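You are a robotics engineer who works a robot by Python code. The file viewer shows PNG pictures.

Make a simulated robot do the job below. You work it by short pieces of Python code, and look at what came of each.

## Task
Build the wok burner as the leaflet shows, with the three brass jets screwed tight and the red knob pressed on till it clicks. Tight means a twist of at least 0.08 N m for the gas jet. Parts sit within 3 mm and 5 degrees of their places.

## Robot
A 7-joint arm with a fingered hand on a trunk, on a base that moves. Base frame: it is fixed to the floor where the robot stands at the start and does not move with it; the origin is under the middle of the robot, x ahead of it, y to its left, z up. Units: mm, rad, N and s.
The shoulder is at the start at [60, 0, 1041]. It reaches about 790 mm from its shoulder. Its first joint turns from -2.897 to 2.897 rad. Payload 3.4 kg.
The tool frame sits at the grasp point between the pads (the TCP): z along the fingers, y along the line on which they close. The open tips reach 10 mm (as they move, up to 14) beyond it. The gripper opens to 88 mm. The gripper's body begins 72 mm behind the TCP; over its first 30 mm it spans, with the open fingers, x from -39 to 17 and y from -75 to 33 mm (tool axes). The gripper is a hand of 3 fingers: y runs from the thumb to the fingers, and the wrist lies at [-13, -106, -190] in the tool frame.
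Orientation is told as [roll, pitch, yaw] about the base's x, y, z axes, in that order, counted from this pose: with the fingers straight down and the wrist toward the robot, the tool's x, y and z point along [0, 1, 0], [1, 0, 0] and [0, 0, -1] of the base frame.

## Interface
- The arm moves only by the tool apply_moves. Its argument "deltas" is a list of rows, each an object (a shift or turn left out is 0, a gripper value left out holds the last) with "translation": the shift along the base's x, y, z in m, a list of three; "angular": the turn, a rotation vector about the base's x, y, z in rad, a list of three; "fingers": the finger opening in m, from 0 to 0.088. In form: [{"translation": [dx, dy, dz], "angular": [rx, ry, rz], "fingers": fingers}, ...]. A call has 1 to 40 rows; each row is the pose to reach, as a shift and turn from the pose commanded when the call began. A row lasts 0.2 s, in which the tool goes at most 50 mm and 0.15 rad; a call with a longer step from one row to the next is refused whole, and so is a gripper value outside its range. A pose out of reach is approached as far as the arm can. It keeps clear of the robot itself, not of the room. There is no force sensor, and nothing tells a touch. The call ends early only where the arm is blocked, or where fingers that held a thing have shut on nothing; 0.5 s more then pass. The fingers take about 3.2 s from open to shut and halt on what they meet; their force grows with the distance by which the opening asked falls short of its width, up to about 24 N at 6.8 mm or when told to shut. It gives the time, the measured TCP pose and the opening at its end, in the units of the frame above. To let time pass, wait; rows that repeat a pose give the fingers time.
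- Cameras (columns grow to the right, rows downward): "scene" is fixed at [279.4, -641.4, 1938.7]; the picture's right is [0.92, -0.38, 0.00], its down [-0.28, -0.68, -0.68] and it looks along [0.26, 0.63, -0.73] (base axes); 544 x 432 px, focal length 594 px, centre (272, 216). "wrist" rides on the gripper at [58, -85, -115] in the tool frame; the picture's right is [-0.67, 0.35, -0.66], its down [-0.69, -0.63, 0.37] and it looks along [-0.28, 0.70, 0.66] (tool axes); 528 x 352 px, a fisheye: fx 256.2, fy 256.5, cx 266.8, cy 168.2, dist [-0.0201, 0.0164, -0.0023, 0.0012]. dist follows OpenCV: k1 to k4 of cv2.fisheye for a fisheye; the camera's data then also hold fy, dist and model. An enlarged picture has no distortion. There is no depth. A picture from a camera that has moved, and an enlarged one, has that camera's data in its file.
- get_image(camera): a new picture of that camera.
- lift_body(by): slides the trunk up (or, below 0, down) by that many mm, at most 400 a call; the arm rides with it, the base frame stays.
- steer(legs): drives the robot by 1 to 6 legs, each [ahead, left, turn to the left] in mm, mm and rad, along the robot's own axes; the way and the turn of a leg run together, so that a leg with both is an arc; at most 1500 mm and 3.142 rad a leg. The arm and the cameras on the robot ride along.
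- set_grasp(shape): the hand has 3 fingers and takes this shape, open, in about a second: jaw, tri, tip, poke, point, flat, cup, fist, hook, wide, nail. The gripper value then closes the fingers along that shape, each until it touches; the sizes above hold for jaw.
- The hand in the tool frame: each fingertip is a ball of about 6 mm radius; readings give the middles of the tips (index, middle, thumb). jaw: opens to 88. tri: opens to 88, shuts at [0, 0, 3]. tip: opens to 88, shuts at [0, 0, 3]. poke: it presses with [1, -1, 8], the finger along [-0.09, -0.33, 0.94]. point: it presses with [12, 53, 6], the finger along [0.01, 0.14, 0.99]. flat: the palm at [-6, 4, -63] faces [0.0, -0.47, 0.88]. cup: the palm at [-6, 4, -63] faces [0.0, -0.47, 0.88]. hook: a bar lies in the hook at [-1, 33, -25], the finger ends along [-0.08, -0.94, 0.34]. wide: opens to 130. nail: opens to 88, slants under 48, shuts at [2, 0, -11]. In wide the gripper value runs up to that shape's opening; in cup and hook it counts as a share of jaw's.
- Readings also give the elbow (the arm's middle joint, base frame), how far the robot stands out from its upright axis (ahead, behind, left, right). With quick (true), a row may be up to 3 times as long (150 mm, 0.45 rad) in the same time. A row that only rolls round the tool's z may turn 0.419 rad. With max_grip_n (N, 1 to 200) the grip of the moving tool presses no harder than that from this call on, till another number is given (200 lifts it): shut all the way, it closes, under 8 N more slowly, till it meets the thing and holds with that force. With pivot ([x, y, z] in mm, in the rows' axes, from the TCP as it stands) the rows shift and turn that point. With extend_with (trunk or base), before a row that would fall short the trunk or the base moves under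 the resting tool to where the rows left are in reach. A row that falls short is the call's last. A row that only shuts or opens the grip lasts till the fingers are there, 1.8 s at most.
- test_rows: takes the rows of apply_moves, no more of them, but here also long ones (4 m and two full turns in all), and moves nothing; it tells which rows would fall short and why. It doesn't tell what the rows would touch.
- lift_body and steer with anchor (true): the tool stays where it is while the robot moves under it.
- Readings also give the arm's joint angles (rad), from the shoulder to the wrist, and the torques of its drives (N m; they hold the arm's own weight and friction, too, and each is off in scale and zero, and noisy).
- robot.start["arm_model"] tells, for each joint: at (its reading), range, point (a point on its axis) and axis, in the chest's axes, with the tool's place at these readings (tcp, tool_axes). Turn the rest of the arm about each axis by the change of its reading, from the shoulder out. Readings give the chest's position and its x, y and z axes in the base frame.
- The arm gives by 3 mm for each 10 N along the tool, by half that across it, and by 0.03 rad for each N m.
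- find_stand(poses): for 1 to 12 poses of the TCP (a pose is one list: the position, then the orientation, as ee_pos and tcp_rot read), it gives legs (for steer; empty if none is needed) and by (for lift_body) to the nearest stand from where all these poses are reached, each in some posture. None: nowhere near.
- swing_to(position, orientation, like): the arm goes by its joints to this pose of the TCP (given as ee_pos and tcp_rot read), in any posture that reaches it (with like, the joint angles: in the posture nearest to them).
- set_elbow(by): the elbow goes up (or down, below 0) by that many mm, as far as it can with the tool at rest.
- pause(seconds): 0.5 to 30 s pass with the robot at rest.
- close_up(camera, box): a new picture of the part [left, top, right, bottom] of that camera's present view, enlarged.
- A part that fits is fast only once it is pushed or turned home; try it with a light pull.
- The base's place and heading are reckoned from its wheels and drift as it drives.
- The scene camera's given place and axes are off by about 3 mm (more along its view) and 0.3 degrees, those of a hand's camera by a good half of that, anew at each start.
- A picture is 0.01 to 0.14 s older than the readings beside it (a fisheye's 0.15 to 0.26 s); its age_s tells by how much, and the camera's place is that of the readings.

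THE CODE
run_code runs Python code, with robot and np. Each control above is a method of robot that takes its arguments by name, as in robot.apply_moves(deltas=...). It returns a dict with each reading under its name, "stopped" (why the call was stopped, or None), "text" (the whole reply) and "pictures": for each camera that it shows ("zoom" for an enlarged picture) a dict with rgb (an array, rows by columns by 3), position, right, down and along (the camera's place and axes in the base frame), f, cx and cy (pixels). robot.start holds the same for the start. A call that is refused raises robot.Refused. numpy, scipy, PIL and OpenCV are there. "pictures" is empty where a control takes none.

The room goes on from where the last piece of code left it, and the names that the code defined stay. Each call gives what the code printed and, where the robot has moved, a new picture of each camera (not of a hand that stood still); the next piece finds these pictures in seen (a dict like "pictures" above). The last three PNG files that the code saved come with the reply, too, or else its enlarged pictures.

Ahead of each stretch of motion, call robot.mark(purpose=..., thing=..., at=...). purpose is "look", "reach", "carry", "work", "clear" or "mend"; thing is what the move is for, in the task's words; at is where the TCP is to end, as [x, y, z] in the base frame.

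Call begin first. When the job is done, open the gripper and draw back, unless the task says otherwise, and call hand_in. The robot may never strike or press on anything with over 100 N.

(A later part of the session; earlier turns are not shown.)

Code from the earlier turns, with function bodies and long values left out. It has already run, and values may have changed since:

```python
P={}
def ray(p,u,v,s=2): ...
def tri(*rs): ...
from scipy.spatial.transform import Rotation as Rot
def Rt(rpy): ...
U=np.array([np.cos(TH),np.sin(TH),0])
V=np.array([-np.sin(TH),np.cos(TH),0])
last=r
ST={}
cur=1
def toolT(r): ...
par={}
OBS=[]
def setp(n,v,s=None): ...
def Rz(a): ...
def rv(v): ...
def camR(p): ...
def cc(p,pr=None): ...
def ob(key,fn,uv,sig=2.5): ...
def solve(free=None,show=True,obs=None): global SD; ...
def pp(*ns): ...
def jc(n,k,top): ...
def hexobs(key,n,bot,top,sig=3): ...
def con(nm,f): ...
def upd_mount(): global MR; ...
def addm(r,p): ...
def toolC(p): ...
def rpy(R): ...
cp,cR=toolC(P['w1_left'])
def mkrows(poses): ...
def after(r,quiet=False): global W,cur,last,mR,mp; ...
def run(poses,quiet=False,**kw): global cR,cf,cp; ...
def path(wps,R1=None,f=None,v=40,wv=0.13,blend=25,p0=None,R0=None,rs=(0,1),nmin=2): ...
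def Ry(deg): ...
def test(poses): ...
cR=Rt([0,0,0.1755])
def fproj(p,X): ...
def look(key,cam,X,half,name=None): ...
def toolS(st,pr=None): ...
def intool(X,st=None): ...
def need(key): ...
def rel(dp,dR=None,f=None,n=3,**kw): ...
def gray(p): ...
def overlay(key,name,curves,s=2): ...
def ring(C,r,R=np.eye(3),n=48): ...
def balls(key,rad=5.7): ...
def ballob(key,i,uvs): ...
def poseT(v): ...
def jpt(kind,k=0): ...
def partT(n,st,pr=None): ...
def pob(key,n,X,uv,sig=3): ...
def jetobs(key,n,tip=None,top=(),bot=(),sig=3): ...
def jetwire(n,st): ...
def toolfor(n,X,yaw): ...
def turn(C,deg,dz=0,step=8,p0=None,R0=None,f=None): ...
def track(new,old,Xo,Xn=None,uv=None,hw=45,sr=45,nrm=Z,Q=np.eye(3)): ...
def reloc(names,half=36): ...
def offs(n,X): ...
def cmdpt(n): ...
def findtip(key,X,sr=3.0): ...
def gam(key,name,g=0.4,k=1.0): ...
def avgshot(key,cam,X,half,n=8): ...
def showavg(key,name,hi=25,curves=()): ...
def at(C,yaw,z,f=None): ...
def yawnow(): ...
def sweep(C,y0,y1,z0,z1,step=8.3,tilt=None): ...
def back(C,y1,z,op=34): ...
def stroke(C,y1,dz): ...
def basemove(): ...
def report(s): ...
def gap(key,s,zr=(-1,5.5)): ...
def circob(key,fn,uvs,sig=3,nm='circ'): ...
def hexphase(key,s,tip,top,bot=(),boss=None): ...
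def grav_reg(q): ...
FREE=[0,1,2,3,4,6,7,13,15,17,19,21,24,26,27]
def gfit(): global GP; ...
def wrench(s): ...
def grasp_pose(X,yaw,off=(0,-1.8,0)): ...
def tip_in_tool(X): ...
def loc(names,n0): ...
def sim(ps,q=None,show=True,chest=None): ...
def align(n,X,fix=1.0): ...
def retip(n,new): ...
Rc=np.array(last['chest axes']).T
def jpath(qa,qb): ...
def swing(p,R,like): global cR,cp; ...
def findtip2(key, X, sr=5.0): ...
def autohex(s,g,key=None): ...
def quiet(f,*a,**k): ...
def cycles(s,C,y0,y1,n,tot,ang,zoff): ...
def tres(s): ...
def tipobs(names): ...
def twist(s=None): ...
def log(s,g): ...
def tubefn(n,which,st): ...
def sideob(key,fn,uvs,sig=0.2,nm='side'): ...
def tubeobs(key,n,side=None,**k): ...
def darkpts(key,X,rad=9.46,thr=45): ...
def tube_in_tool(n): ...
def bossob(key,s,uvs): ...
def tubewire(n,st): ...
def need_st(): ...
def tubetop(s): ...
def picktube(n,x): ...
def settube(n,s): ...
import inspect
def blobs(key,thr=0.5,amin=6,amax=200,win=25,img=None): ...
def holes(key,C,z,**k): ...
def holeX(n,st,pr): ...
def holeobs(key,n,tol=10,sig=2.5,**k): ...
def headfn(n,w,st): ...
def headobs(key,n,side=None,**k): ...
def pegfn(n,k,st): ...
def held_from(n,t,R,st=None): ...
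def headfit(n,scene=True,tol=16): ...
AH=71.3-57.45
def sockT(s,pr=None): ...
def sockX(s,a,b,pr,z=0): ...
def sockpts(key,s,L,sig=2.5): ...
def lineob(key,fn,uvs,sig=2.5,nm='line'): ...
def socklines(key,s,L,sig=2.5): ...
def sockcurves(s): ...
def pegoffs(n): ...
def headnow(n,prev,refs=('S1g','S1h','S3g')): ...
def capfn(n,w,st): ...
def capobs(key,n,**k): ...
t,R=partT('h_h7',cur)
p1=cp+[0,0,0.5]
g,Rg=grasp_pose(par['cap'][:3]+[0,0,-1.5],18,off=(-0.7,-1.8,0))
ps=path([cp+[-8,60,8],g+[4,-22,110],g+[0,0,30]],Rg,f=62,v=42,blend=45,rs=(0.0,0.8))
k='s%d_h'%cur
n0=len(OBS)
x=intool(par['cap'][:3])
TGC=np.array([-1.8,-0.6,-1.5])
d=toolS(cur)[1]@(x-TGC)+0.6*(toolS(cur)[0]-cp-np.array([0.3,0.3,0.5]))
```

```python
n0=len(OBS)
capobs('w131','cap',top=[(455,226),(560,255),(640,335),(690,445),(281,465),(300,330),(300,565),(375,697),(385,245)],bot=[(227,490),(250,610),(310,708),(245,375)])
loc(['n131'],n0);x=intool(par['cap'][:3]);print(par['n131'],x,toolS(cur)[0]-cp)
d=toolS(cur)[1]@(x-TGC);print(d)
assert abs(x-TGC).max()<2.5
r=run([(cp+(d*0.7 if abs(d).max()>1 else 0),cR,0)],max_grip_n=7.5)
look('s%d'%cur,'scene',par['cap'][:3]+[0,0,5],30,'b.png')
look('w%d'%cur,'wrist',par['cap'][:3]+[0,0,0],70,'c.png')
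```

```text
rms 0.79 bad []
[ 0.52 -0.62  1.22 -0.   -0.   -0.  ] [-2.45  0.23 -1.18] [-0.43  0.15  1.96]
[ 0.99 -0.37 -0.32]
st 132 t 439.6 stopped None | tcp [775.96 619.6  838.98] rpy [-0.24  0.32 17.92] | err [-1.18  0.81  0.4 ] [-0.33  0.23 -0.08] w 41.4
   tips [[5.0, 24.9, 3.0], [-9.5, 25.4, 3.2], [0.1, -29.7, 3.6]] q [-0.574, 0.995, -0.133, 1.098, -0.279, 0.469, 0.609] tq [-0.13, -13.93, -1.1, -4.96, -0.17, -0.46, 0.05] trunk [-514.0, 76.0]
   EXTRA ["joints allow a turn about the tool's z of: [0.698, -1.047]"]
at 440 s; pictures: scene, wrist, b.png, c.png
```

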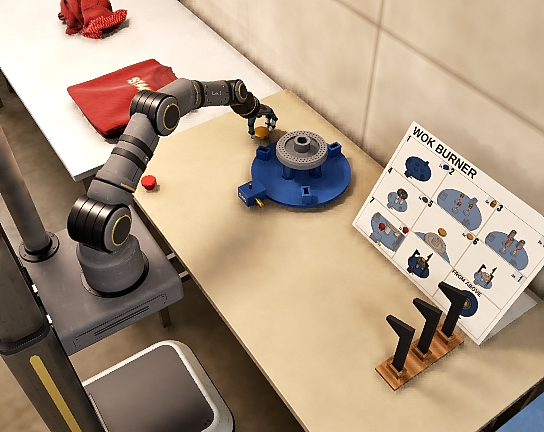

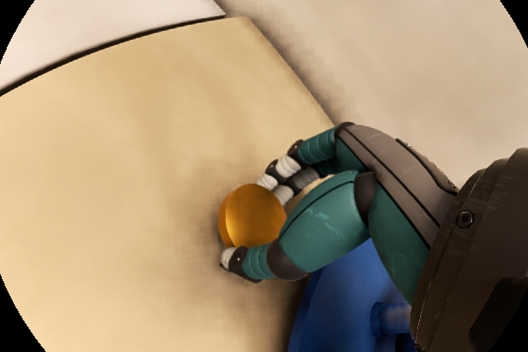

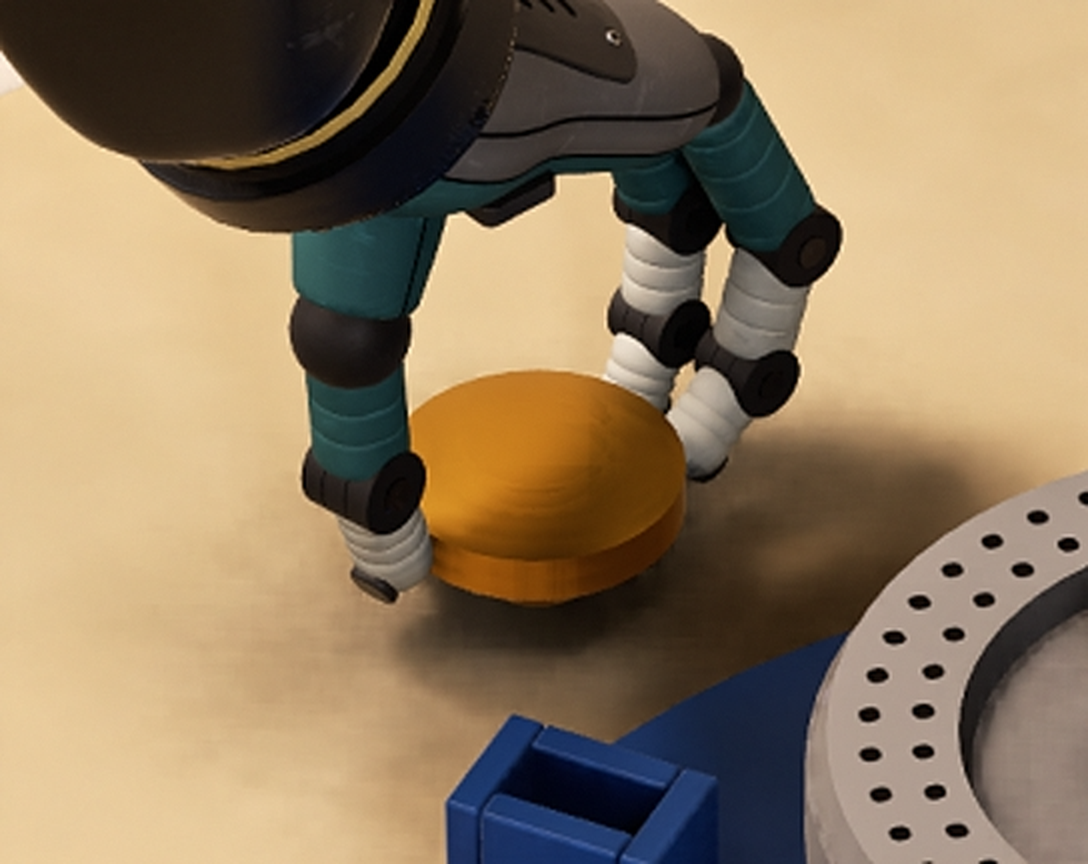

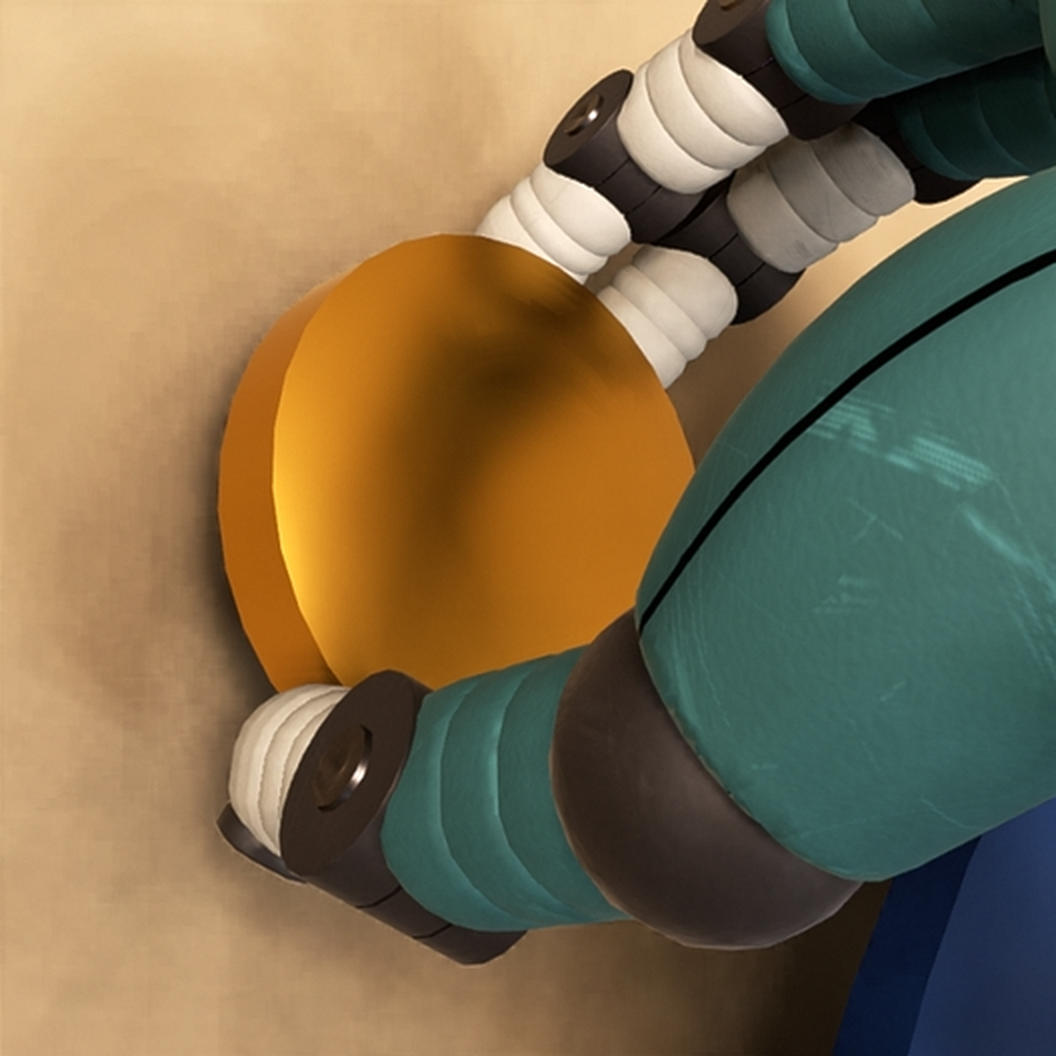

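```python
setp('h_c',[-1.3,-2.5,1.3,0,0,0],[5,5,5,0.09,0.09,1e-4])
CT=par['head2'][:3]+[0,0,8.1]
g,Rg=toolfor('h_c',CT+[0,0,23],12);g=g-np.array([0.2,0.2,0.8])
robot.mark(purpose="carry",thing="brass cap",at=[float(x) for x in g-[0,0,23]])
ps=path([cp+[0,-4,150],g+[-2,12,20],g],Rg,v=38,blend=70,rs=(0.2,0.8))
print([p[0].round(0).tolist() for p in ps])
r=run(ps);wrench(cur);need_st()
look('s%d'%cur,'scene',mp+[0,0,-20],30,'b.png')
look('w%d'%cur,'wrist',mp+[0,0,-5],70,'c.png')
look('w%d_h'%cur,'wrist',par['head2'][:3]+[0,0,-15],125)
n0=len(OBS);holeobs('w%d_h'%cur,'head2',tol=14,amin=5,thr=0.55);loc(['n%d'%cur],n0);print(par['n%d'%cur],toolS(cur)[0]-cp)
```

```text
[[777.0, 618.0, 852.0], [777.0, 618.0, 880.0], [777.0, 617.0, 915.0], [778.0, 612.0, 949.0], [782.0, 592.0, 976.0], [788.0, 561.0, 989.0], [794.0, 528.0, 991.0], [801.0, 494.0, 992.0], [808.0, 460.0, 991.0], [813.0, 434.0, 985.0], [814.0, 426.0, 974.0]]
st 133 t 442.4 stopped None | tcp [813.39 425.83 972.49] rpy [-0.05 -0.23 12.17] | err [-0.8  -0.39 -1.32] [ 0.   -0.23  0.17] w 41.1
   tips [[5.0, 24.9, 3.0], [-9.5, 25.4, 3.2], [0.1, -29.7, 3.6]] q [-0.159, 0.531, -0.028, 1.428, -0.093, 0.539, 0.166] tq [0.04, -11.57, -0.18, -5.32, -0.04, -0.72, -0.01] trunk [-514.0, 76.0]
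   EXTRA ["joints allow a turn about the tool's z of: [1.396, -1.222]"]
st 133 hand applies F [ 0.7 -0.   0.2] M [0.022, -0.004, 0.05] +- [1.04 0.49 0.77 0.08]
w133_h 97 matched 57 mean [ 5.37 -0.2 ] sd [1.5  0.92]
rms 0.22 bad []
[-0.87  0.77  0.12 -0.    0.    0.  ] [-1.73  0.47 -1.28]
at 442 s; pictures: scene, wrist, b.png, c.png
```

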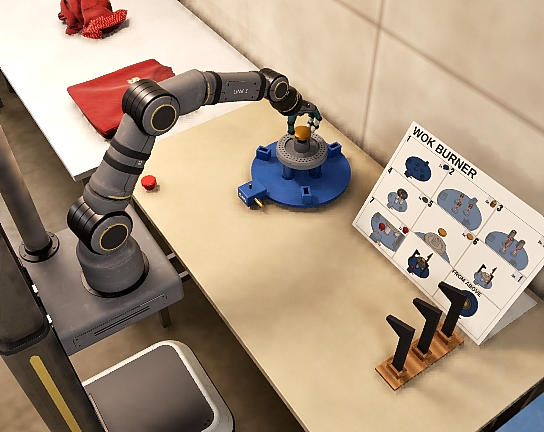

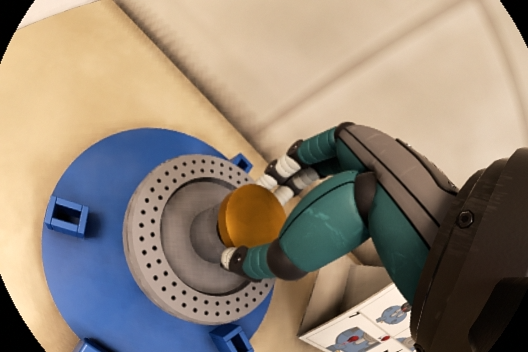

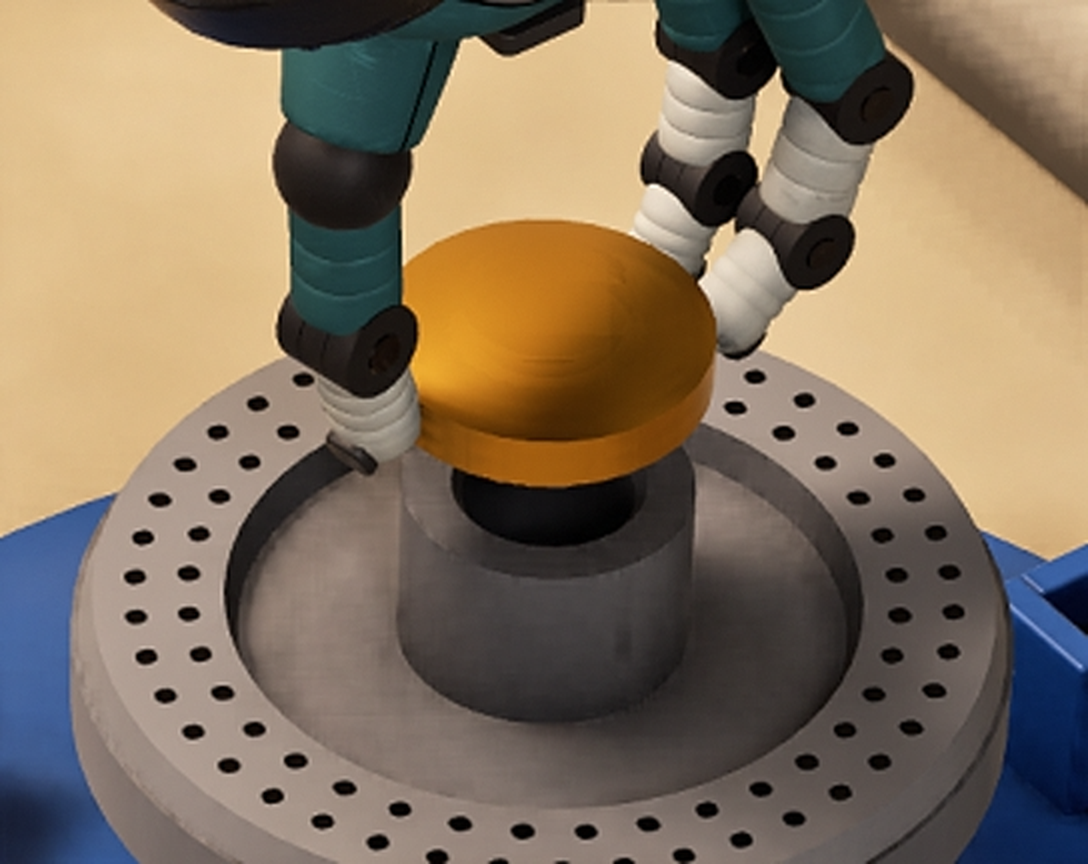

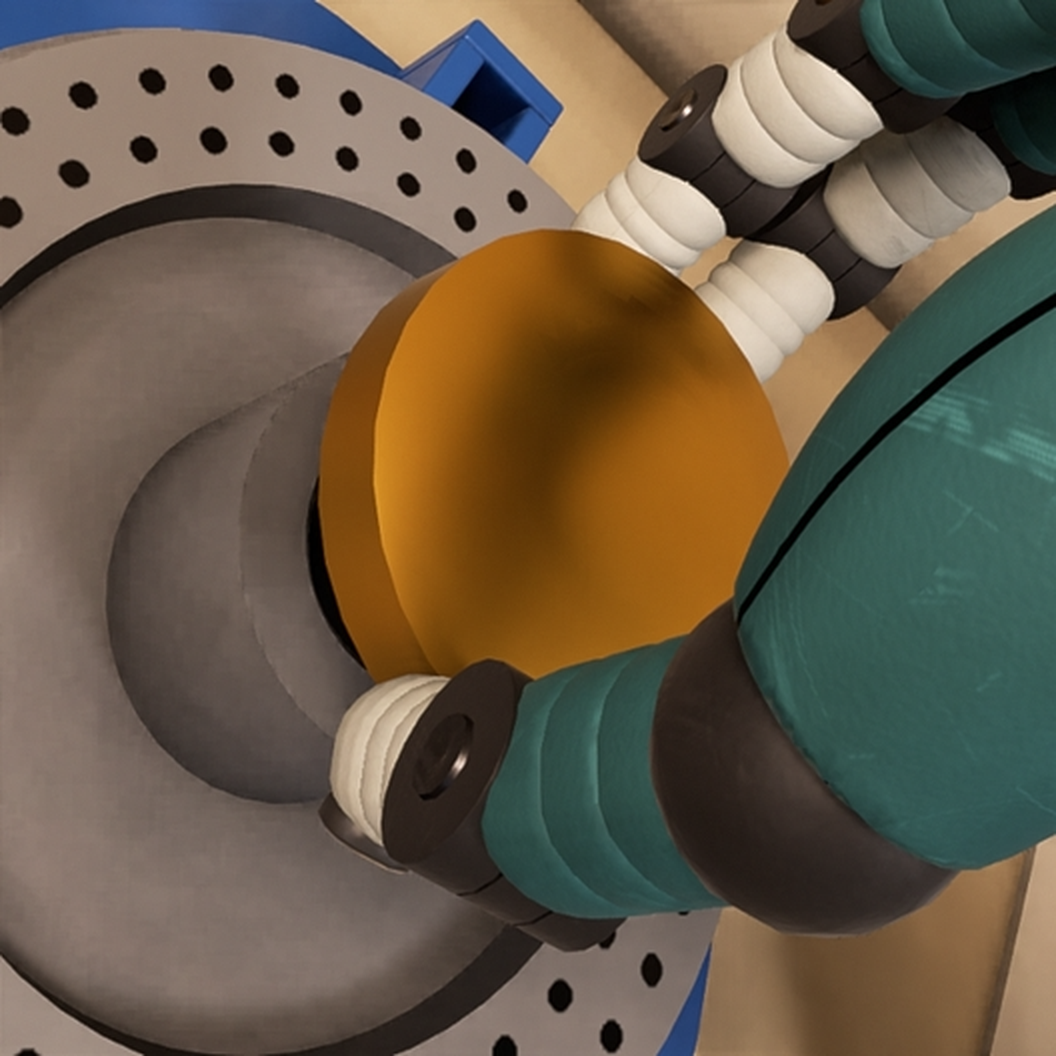

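```python
capobs('w133','h_c',top=[(555,229),(660,261),(735,340),(780,435),(373,470),(392,340),(390,570),(420,650),(485,244)],bot=[(319,490),(337,600),(365,668),(335,385)])
capobs('s133','h_c',top=[(548,218),(440,245),(660,252),(717,330),(550,439),(450,419),(660,411)],bot=[(548,486),(445,464),(660,457),(700,420)])
loc(['h_c','n133'],n0);print(par['h_c'][:3],np.degrees(par['h_c'][3:]));offs('h_c',CT)
t,R=partT('h_c',cur);print('stem end',t-22*R[:,2]-par['head2'][:3])
assert np.linalg.norm(R[:2,2])<0.07
g,R1=align('h_c',CT+[0,0,8])
g=g+0.6*((toolS(cur)[0]-cp)-np.array([0.0,0.3,0]))
r=run(path([cp+(g-cp)*[1,1,0.3],g],R1,nmin=5,blend=3,rs=(0,0.4)));gfit();w=wrench(cur);need_st();e=offs('h_c',CT)
if w[2]>-3 and not r['stopped']:
    r=run(path([cp+[0,0,-8.8]],nmin=3));wrench(cur);need_st();offs('h_c',CT)
k='s%d'%cur;look(k,'scene',CT+[0,0,-5],30);overlay(k,'b.png',[ring(CT,23.95),ring(CT-[0,0,8.1],23.95)])
```

```text
rms 0.36 bad []
[-0.87 -2.68  1.06] [ 0.3  -0.81  0.  ]
h_c offset [-1.45  0.15 20.54] lean [-0.93 -0.46]
stem end [-1.09  0.33  6.65]
st 134 t 443.7 stopped None | tcp [815.09 426.24 959.06] rpy [-0.42  1.   12.27] | err [ 0.5   0.09 -1.33] [-0.16 -0.04  0.27] w 41.1
   tips [[5.0, 24.9, 3.0], [-9.5, 25.4, 3.2], [0.1, -29.7, 3.6]] q [-0.161, 0.562, -0.03, 1.41, -0.094, 0.546, 0.166] tq [-0.63, -12.82, -0.43, -5.23, -0.11, -0.71, 0.07] trunk [-514.0, 76.0]
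   EXTRA ["joints allow a turn about the tool's z of: [1.222, -1.222]"]
res [0.236, 0.382, 0.151, 0.179, 0.044, 0.079, 0.031]
st 134 hand applies F [-0.5 -0.1  1.3] M [-0.016, -0.05, -0.076] +- [1.03 0.49 0.78 0.08]
h_c offset [ 1.19 -0.26  7.24] lean [0.16 0.15]
st 135 t 444.7 stopped None | tcp [815.46 425.02 951.48] rpy [-0.4   0.98 12.17] | err [ 0.87 -1.13 -0.11] [-0.14 -0.06  0.17] w 41.1
   tips [[4.8, 23.4, 3.3], [-9.5, 25.4, 3.2], [0.1, -29.7, 3.6]] q [-0.162, 0.576, -0.031, 1.419, -0.096, 0.524, 0.171] tq [-0.61, -11.12, -0.16, -4.71, -0.04, -0.56, 0.07] trunk [-514.0, 76.0]
   EXTRA ["joints allow a turn about the tool's z of: [1.396, -1.222]"]
st 135 hand applies F [ 0.6  0.5 -1.1] M [-0.014, -0.018, -0.064] +- [1.04 0.49 0.8  0.08]
h_c offset [ 1.56 -1.48 -0.34] lean [0.14 0.13]
at 445 s; pictures: scene, wrist, b.png
```

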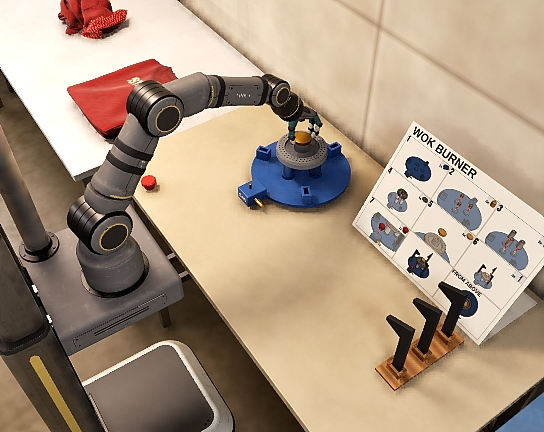

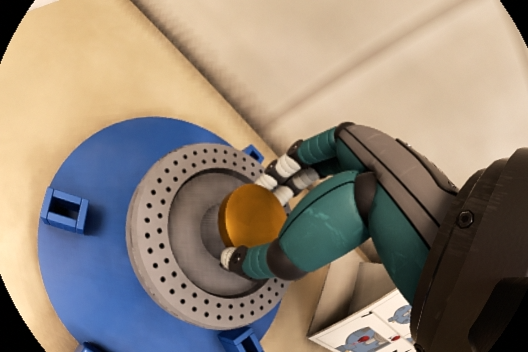

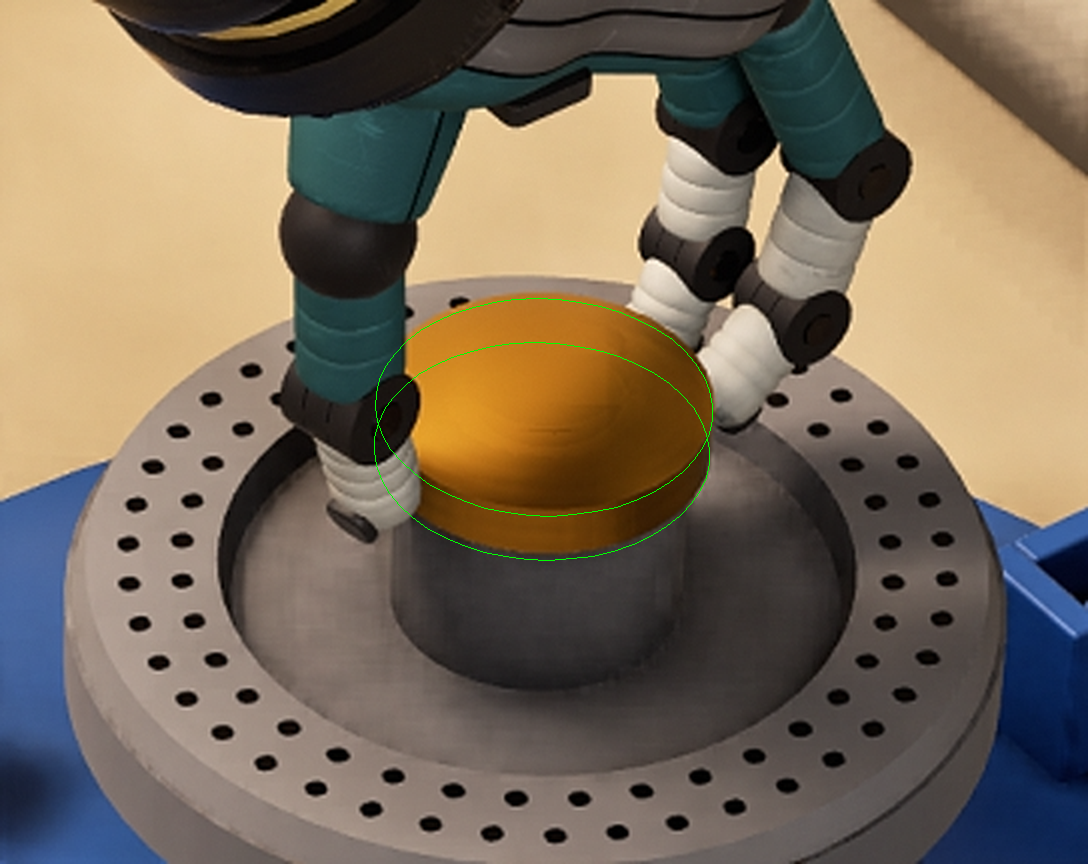

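```python
look('s_sup2','scene',[813,-165,885],68)
gam('s_sup2','a.png',0.55)
gam('w64_sup','b.png',0.55);gam('w31_sup','c.png',0.55)
print([(k,P[k]['position']) for k in P if 'sup' in k or 'rack' in k or '_top' in k])
```

```text
[('s_sup', array([ 279.4, -641.4, 1938.7])), ('w12_sup', array([824.1, 515.4, 972. ])), ('w31_sup', array([527.4, 125.4, 972.1])), ('w64_sup', array([617.4, -44.5, 969.7])), ('w64_rack', array([617.4, -44.5, 969.7])), ('w64_top', array([617.4, -44.5, 969.7])), ('s_sup2', array([ 279.4, -641.4, 1938.7]))]
at 445 s; pictures: a.png, b.png, c.png
```

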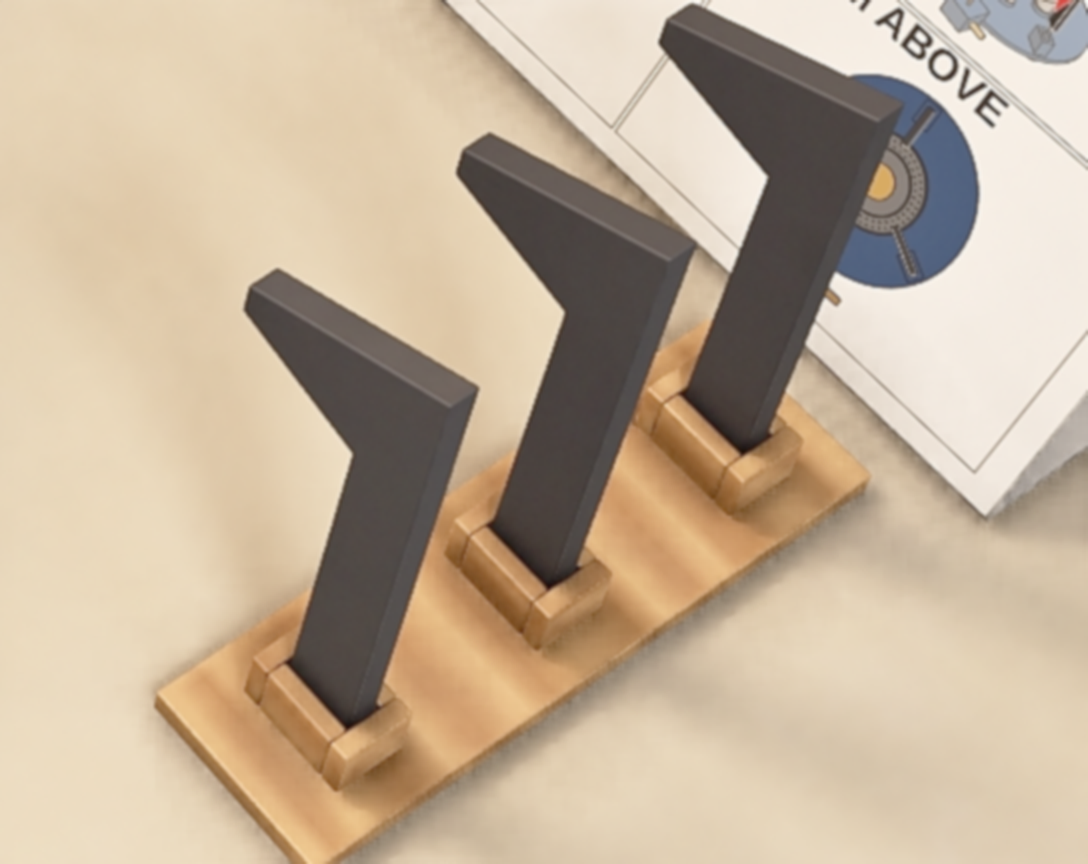

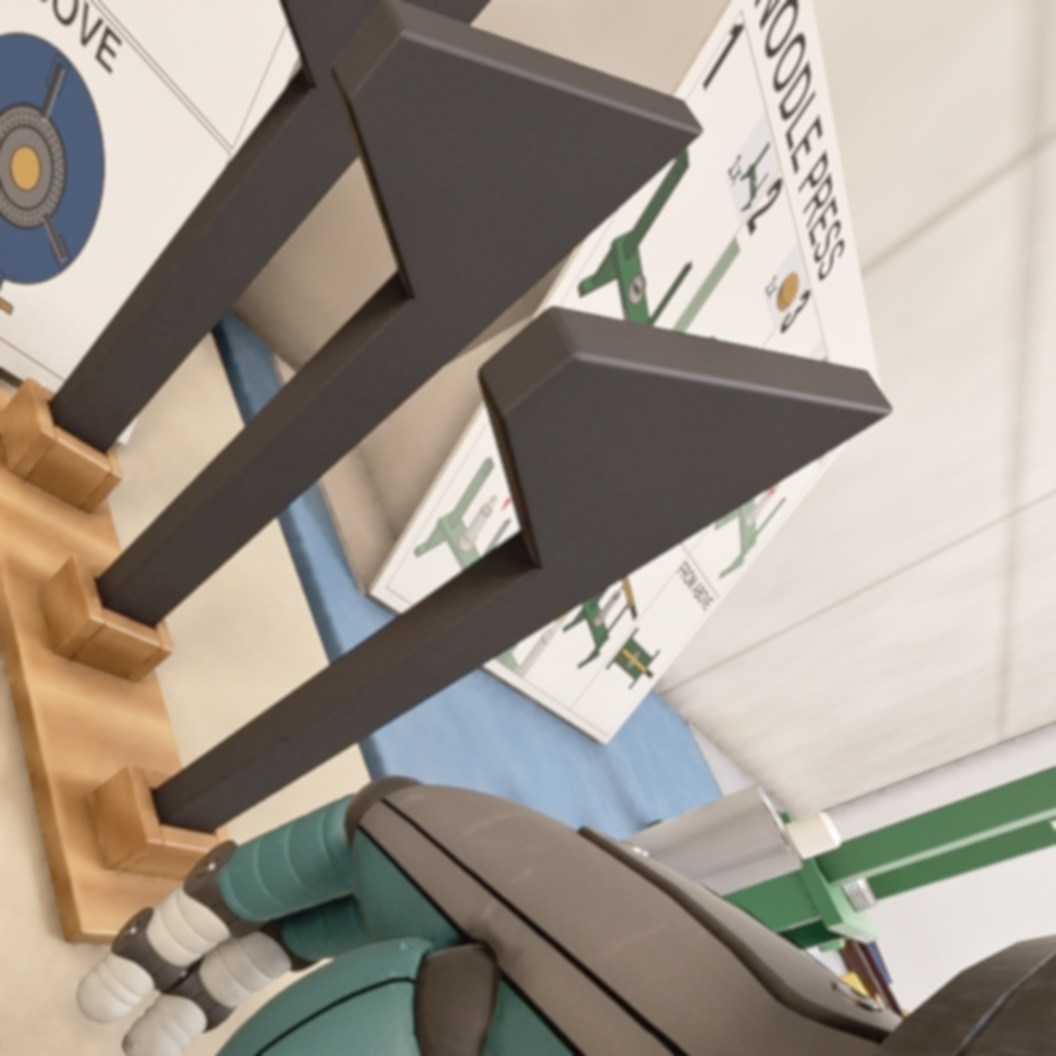

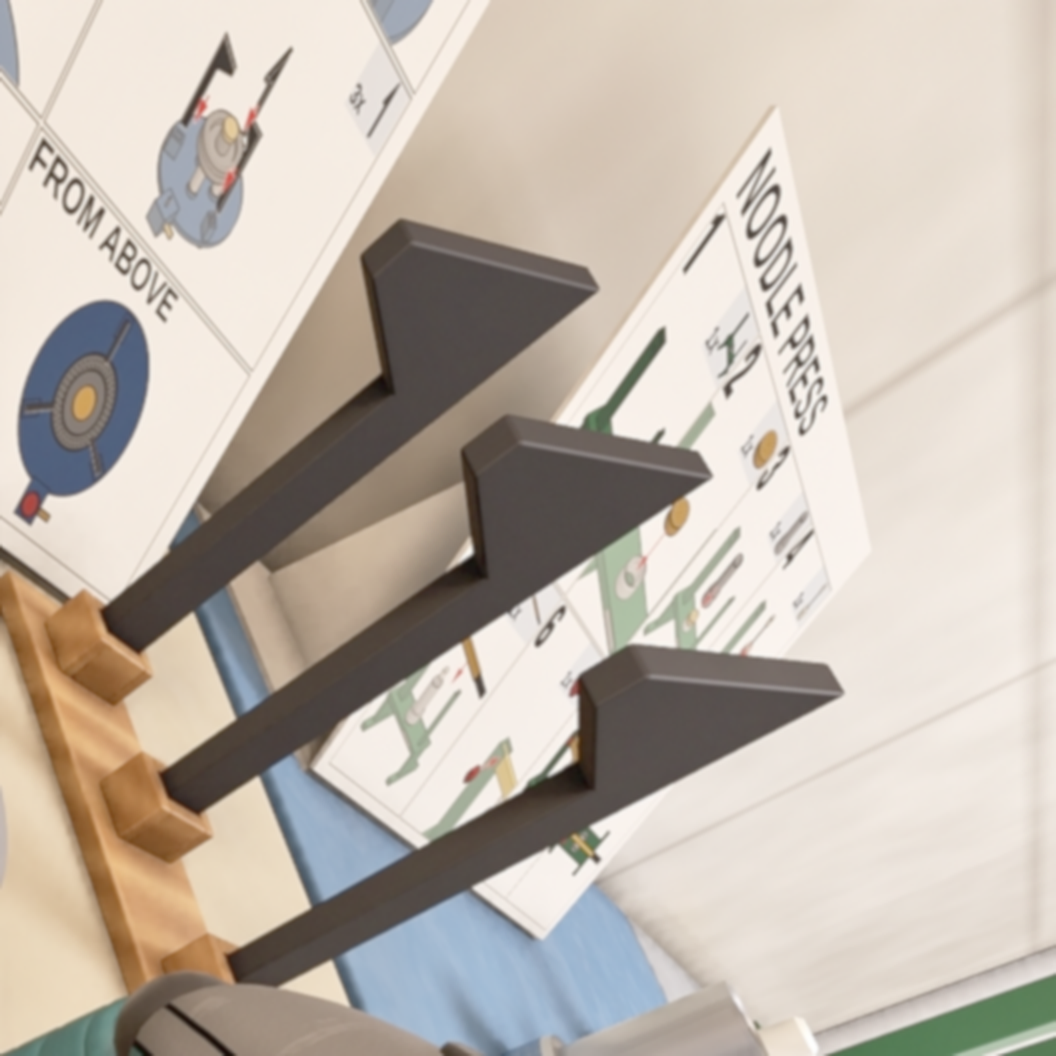

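```python
setp('supd',[11,5,45,-10,-20,-45,125],[4,3,10,10,10,10,20])
for n,xy in (('P1',(745,-187)),('P2',(813,-173)),('P3',(881,-159))): setp(n,[*xy,950,0,0,np.radians(101.3)],[20,20,20,0.05,0.05,0.1])
def supL(w,pr):
    d=pr['supd'];y={'+':d[1],'-':-d[1],'0':0}[w[-1]]
    x,z={'tt':(d[2],d[3]),'tb':(d[2],d[4]),'ap':(d[0],d[5]),'ot':(-d[0],0),'ob':(-d[0],-d[6]),'ib':(d[0],-d[6])}[w[:2]]
    return np.array([x,y,z])
def supX(n,w,st,pr):
    t,R=partT(n,st,pr);return t+R@supL(w,pr)
EDG={'in':('ap','ib'),'out':('ot','ob'),'top':('ot','tt'),'und':('tb','ap'),'tip':('tt','tb'),'bot':('ob','ib')}
def supobs(key,n,D,sig=2.5):
    st=P[key]['st']
    for w,uv in D.items():
        if isinstance(uv,list): lineob(key,(lambda w:lambda pr:[supX(n,e+w[-1],st,pr) for e in EDG[w[:-1]]])(w),uv,sig,n+w)
        else:
            f=(lambda w:lambda pr:supX(n,w,st,pr))(w);f.nm=n+w;ob(key,f,uv,sig)
def supcurves(n,st=None):
    st=st or cur;o=['ot','tt','tb','ap','ib','ob']
    return [[supX(n,w+s,st,par) for w in o+['ot']] for s in '+-']+[[supX(n,w+s,st,par) for s in '+-'] for w in o]
nP=len(OBS)
supobs('s_sup2','P1',{'tt-':(278,268),'tt+':(249,288),'tb+':(244,309),'ot-':(479,388),'ot+':(450,408),'ap+':(352,454),'in+':[(335,515),(300,638)],'out-':[(452,470),(420,570),(385,682)]})
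supobs('s_sup2','P2',{'tt-':(491,133),'tt+':(462,151),'tb+':(456,172),'ot-':(696,245),'ot+':(668,264),'ap+':(565,313),'in+':[(545,375),(503,500)],'out-':[(665,330),(625,440),(590,535)]})
supobs('s_sup2','P3',{'tt-':(694,2),'tt+':(667,20),'tb+':(659,41),'ot-':(903,104),'ot+':(877,122),'ap+':(768,178),'in+':[(745,240),(695,372)],'out-':[(810,325),(785,390)]})
supobs('w64_sup','P1',{'tt-':(553,305),'tt+':(577,354),'tb-':(479,371),'tb+':(503,417),'ot-':(868,371),'ot+':(893,408),'ap+':(540,567),'ap-':(521,533),'in-':[(450,581),(300,682),(180,770)],'out+':[(800,467),(600,591),(400,717),(260,804)]})
supobs('w64_sup','P2',{'tt+':(404,33),'tb-':(332,68),'tb+':(352,98),'ot-':(685,101),'ot+':(704,130),'ap+':(413,296),'ap-':(398,272),'in-':[(300,372),(150,524)],'out+':[(600,224),(300,497),(190,597)]})
supobs('w31_sup','P1',{'tt-':(632,643),'tt+':(646,676),'tb-':(581,677),'tb+':(596,708),'ot-':(829,663),'ot+':(845,692),'ap+':(593,788),'ap-':(580,762),'in-':[(450,833),(300,916)],'out+':[(750,742),(500,871),(300,973)]})
supobs('w31_sup','P2',{'tt-':(508,414),'tt+':(521,442),'tb-':(462,452),'tb+':(475,478),'ot-':(699,451),'ot+':(712,475),'ap+':(486,577),'ap-':(474,555),'in-':[(350,642),(200,747)],'out+':[(600,548),(400,680),(250,780)]})
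supobs('w31_sup','P3',{'tt-':(402,218),'tt+':(413,242),'tb-':(361,258),'tb+':(372,280),'ot-':(588,268),'ot+':(600,289),'ap+':(394,393),'ap-':(384,375),'in-':[(300,446),(150,572)],'out+':[(500,367),(300,523),(180,618)]})
loc(['P1','P2','P3','supd'],nP);print(par['supd'])
for n in('P1','P2','P3'): print(n,par[n][:3],np.degrees(par[n][3:]),SD[n][:3])
print(robot.start['arm_model'])
print({k:v for k,v in ST[cur].items() if k not in('W','pictures','text')})
gam('w64_rack','a.png',0.6)
```

```text
rms 0.58 bad []
[ 10.62   4.31  51.51 -28.53 -38.95 -49.3  125.  ]
P1 [ 743.08 -189.3   994.94] [ -0.21  -0.17 101.47] [0.2  0.23 0.14]
P2 [ 811.86 -175.65  994.96] [ -0.18  -0.13 101.36] [0.26 0.21 0.15]
P3 [ 880.48 -161.72  994.87] [ -0.12  -0.08 101.18] [0.34 0.26 0.22]
{'at': [-0.80338, -0.07994, 0.56409, 1.80205, -0.61087, 1.31301, 1.50081], 'range': [[-2.86234, 2.86234], [-1.46608, 2.05949], [-2.56563, 2.56563], [0.03491, 2.56563], [-2.86234, 2.86234], [-2.00713, 2.00713], [-3.00197, 3.00197]], 'point': [[60.7, -0.9, -153.2], [60.9, -1.0, 0.3], [56.6, -5.6, 78.2], [53.5, 17.2, 262.2], [73.8, 118.9, 279.8], [117.6, 322.7, 245.6], [159.7, 322.7, 189.7]], 'axis': [[-0.0008, 0.001, -1.0], [-0.7197, 0.6942, 0.0013], [-0.0546, -0.0584, 0.9968], [-0.9783, 0.2031, -0.0417], [0.2072, 0.9648, -0.1621], [-0.7972, 0.0704, -0.5996], [0.6012, 0.001, -0.7991]], 'slides': [False, False, False, False, False, False, False], 'tcp': [223.3, 335.6, 55.7], 'tool_axes': [[-0.0002, 1.0, 0.001], [1.0, 0.0002, -0.0008], [-0.0008, 0.001, -1.0]]}
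{'stopped': None, 'time_s': 444.7, 'ee_pos': [815.3, 427.0, 952.4], 'tcp_rot': [-0.005, 0.017, 0.213], 'gripper_width': 41.1, 'shape': 'jaw', 'fingertips': [[4.8, 23.4, 3.3], [-9.5, 25.4, 3.2], [0.1, -29.7, 3.6]], 'joint angles': [-0.162, 0.576, -0.031, 1.419, -0.096, 0.524, 0.171], 'joint torques': [-0.61, -11.12, -0.16, -4.71, -0.04, -0.56, 0.07], 'elbow': [436.6, 303.1, 1239.2], "joints allow a turn about the tool's z of": [1.396, -1.222], 'trunk travel left (down, up)': [-514.0, 76.0], 'robot x, y, heading': [217.0, 239.6, 0.176], 'stands out': [680.0, 275.0, 280.0, 270.0], 'chest position': [213.8, 238.2, 1040.4], 'chest axes': [[0.9846, 0.1748, 0.0], [-0.1748, 0.9846, -0.0006], [-0.0001, 0.0006, 1.0]], 'cmd': (array([814.59, 426.15, 951.59]), array([[-0.21,  0.98, -0.02],
       [ 0.98,  0.21, -0.01],
       [-0.  , -0.02, -1.  ]]))}
at 445 s; pictures: a.png
```

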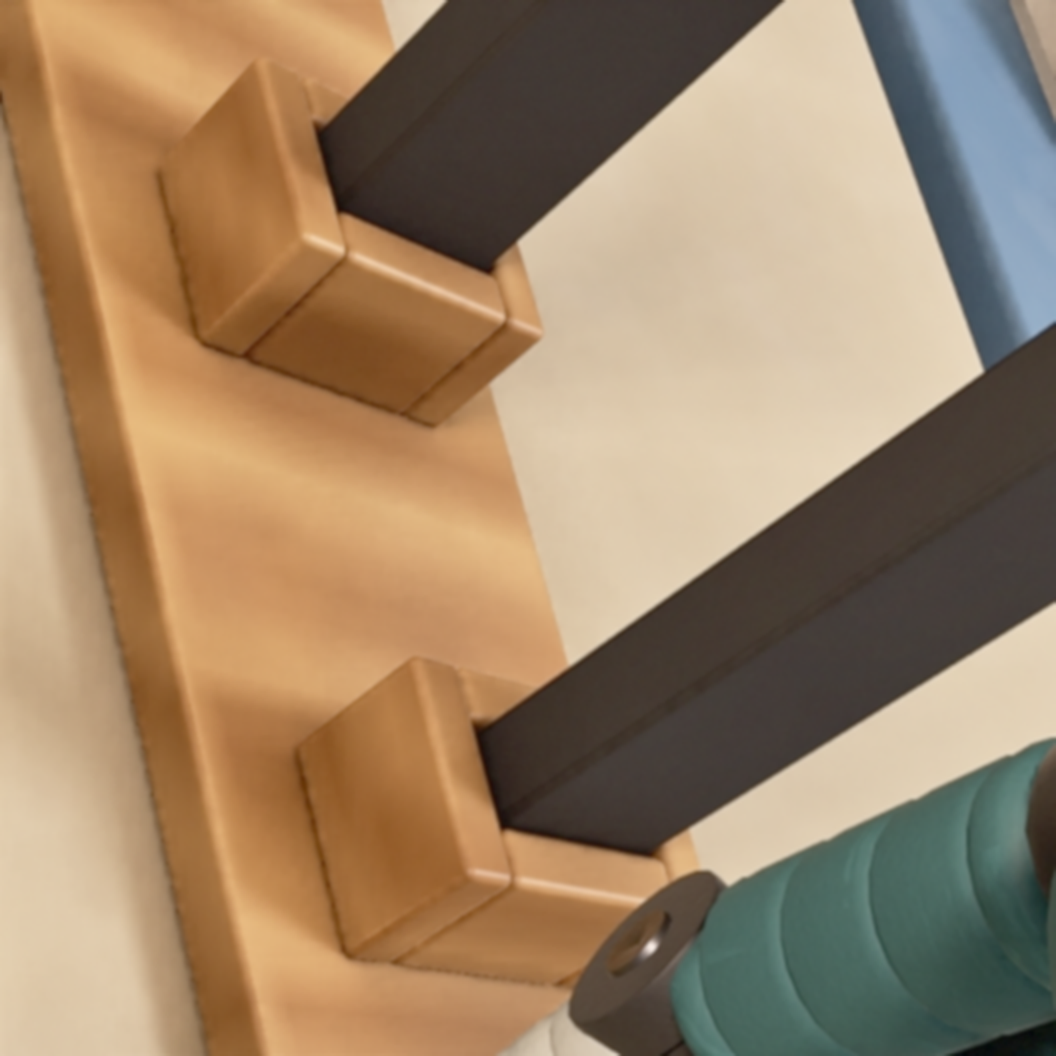

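```python
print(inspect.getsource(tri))
cs,cw=cc(P['s_sup2']),cc(P['w64_rack'])
print('rack socket top',tri([ray(cs,255,660),ray(cw,475,877)]),'bottom',tri([ray(cs,245,690),ray(cw,347,952)]))
def zon(c,uv,X):
    o,d=ray(c,*uv);s=((X[:2]-o[:2])@d[:2])/(d[:2]@d[:2]);return o+s*d
print('base plate',zon(cc(P['s125']),(166,606),sockX('S1',-2,2,par)),zon(cc(P['w125_s3']),(398,990),sockX('S3',2,-2,par)),sockX('S3',2,-2,par))
U=np.array([np.cos(.197),np.sin(.197),0]);V=np.array([-U[1],U[0],0])
def Gl(sg,phi):
    ph=np.radians(phi);z=np.array([np.sin(ph),0,-np.cos(ph)]);y=np.array([0,-sg,0.]);return np.c_[np.cross(y,z),y,z]
def supgrasp(t,R,sg,phi,pt=(6,0,-28)):
    G=R@Gl(sg,phi);return t+R@np.array(pt,float)-G@[-1.2,-0.7,3],G
def sockpose(s,ztop=1009):
    t,R=sockT(s);return np.array([t[0],t[1],ztop]),R@Rz(np.pi)
def ypath(wps,R1,dyaw,f=None,p0=None,R0=None,v=42,wv=0.135,blend=50,rs=(0,1),ts=None,nmin=2):
    """like path, but turns by dyaw (deg) about the vertical and blends in the remaining tilt"""
    p0=cp if p0 is None else p0;R0=cR if R0 is None else R0;ts=ts or rs;a=np.radians(dyaw)
    w=Rot.from_matrix(Rz(-a)@R1@R0.T).as_rotvec()
    for n in range(nmin,200):
        ps=path(wps,None,f,v=v,blend=blend,p0=p0,R0=R0,nmin=n);n=len(ps)
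        sp=np.minimum(1,np.minimum(np.arange(1,n+1),np.arange(n,0,-1))/2.5);s=np.cumsum(sp/sp.sum())
        Rs=[Rz(a*np.clip((x-rs[0])/(rs[1]-rs[0]),0,1))@rv(w*np.clip((x-ts[0])/(ts[1]-ts[0]),0,1))@R0 for x in s]
        if max(Rot.from_matrix(A@B.T).magnitude() for A,B in zip(Rs,[R0]+Rs[:-1]))<=wv: break
    return [(p[0],R,f) for p,R in zip(ps,Rs)]
Rc=np.array(last['chest axes']).T;c0=np.array(last['chest position'])
def wd(p,R,c): return np.linalg.norm(p+R@[-13,-106,-190]-(c+Rc@[60.8,-1,0]))
for dv in (0,-100,-140,-180):
    c=c0+dv*V;print('dv',dv)
    for n,s,sg,phis in (('P1','S1',-1,(-30,-45,-60)),('P2','S2',1,(-40,-50,-60)),('P3','S3',1,(0,-15,-30))):
        print('  ',n,s,[(phi,int(wd(*supgrasp(*partT(n,cur),sg,phi),c)),int(wd(*supgrasp(*sockpose(s,1045),sg,phi),c))) for phi in phis])
```

```text
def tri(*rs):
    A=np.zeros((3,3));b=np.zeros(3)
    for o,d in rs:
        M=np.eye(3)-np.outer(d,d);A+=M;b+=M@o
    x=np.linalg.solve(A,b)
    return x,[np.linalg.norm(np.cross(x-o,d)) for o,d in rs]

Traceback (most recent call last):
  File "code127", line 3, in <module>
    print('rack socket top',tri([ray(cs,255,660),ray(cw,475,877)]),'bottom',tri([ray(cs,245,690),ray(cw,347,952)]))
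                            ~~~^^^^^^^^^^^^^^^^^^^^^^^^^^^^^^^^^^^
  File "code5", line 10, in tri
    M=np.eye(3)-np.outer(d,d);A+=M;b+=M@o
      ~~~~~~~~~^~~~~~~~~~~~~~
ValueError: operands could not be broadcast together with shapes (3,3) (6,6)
at 445 s; pictures: none, as the robot has not moved
```

```python
print('rack socket top',tri(ray(cs,255,660),ray(cw,475,877)),'bottom',tri(ray(cs,245,690),ray(cw,347,952)))
def zon(c,uv,X):
    o,d=ray(c,*uv);s=((X[:2]-o[:2])@d[:2])/(d[:2]@d[:2]);return o+s*d
print('base plate',zon(cc(P['s125']),(166,606),sockX('S1',-2,2,par)),zon(cc(P['w125_s3']),(398,990),sockX('S3',2,-2,par)),sockX('S3',2,-2,par))
U=np.array([np.cos(.197),np.sin(.197),0]);V=np.array([-U[1],U[0],0])
def Gl(sg,phi):
    ph=np.radians(phi);z=np.array([np.sin(ph),0,-np.cos(ph)]);y=np.array([0,-sg,0.]);return np.c_[np.cross(y,z),y,z]
def supgrasp(t,R,sg,phi,pt=(6,0,-28)):
    G=R@Gl(sg,phi);return t+R@np.array(pt,float)-G@[-1.2,-0.7,3],G
def sockpose(s,ztop=1009):
    t,R=sockT(s);return np.array([t[0],t[1],ztop]),R@Rz(np.pi)
def ypath(wps,R1,dyaw,f=None,p0=None,R0=None,v=42,wv=0.135,blend=50,rs=(0,1),ts=None,nmin=2):
    """like path, but turns by dyaw (deg) about the vertical and blends in the remaining tilt"""
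    p0=cp if p0 is None else p0;R0=cR if R0 is None else R0;ts=ts or rs;a=np.radians(dyaw)
    w=Rot.from_matrix(Rz(-a)@R1@R0.T).as_rotvec()
    for n in range(nmin,200):
        ps=path(wps,None,f,v=v,blend=blend,p0=p0,R0=R0,nmin=n);n=len(ps)
        sp=np.minimum(1,np.minimum(np.arange(1,n+1),np.arange(n,0,-1))/2.5);s=np.cumsum(sp/sp.sum())
        Rs=[Rz(a*np.clip((x-rs[0])/(rs[1]-rs[0]),0,1))@rv(w*np.clip((x-ts[0])/(ts[1]-ts[0]),0,1))@R0 for x in s]
        if max(Rot.from_matrix(A@B.T).magnitude() for A,B in zip(Rs,[R0]+Rs[:-1]))<=wv: break
    return [(p[0],R,f) for p,R in zip(ps,Rs)]
Rc=np.array(last['chest axes']).T;c0=np.array(last['chest position'])
def wd(p,R,c): return np.linalg.norm(p+R@[-13,-106,-190]-(c+Rc@[60.8,-1,0]))
for dv in (0,-100,-140,-180):
    c=c0+dv*V;print('dv',dv)
    for n,s,sg,phis in (('P1','S1',-1,(-30,-45,-60)),('P2','S2',1,(-40,-50,-60)),('P3','S3',1,(0,-15,-30))):
        print('  ',n,s,[(phi,int(wd(*supgrasp(*partT(n,cur),sg,phi),c)),int(wd(*supgrasp(*sockpose(s,1045),sg,phi),c))) for phi in phis])
```

```text
rack socket top (array([ 728.92, -175.39,  844.84]), [np.float64(0.07808070427388099), np.float64(0.07808070427403728)]) bottom (array([ 729.18, -174.64,  827.82]), [np.float64(0.07948428531340243), np.float64(0.07948428531336746)])
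base plate [742.33 487.31 843.1 ] [761.53 305.08 841.79] [761.16 305.01 871.88]
dv 0
   P1 S1 [(-30, 634, 492), (-45, 607, 503), (-60, 588, 511)]
   P2 S2 [(-40, 530, 571), (-50, 508, 541), (-60, 490, 516)]
   P3 S3 [(0, 676, 447), (-15, 637, 473), (-30, 600, 496)]
dv -100
   P1 S1 [(-30, 575, 505), (-45, 552, 509), (-60, 536, 513)]
   P2 S2 [(-40, 459, 573), (-50, 439, 544), (-60, 424, 518)]
   P3 S3 [(0, 602, 462), (-15, 567, 496), (-30, 533, 526)]
dv -140
   P1 S1 [(-30, 555, 515), (-45, 533, 517), (-60, 519, 518)]
   P2 S2 [(-40, 434, 579), (-50, 416, 549), (-60, 401, 524)]
   P3 S3 [(0, 574, 474), (-15, 541, 510), (-30, 510, 543)]
dv -180
   P1 S1 [(-30, 537, 529), (-45, 517, 527), (-60, 505, 527)]
   P2 S2 [(-40, 411, 587), (-50, 395, 558), (-60, 382, 534)]
   P3 S3 [(0, 548, 488), (-15, 517, 527), (-30, 488, 562)]
at 445 s; pictures: none, as the robot has not moved
```

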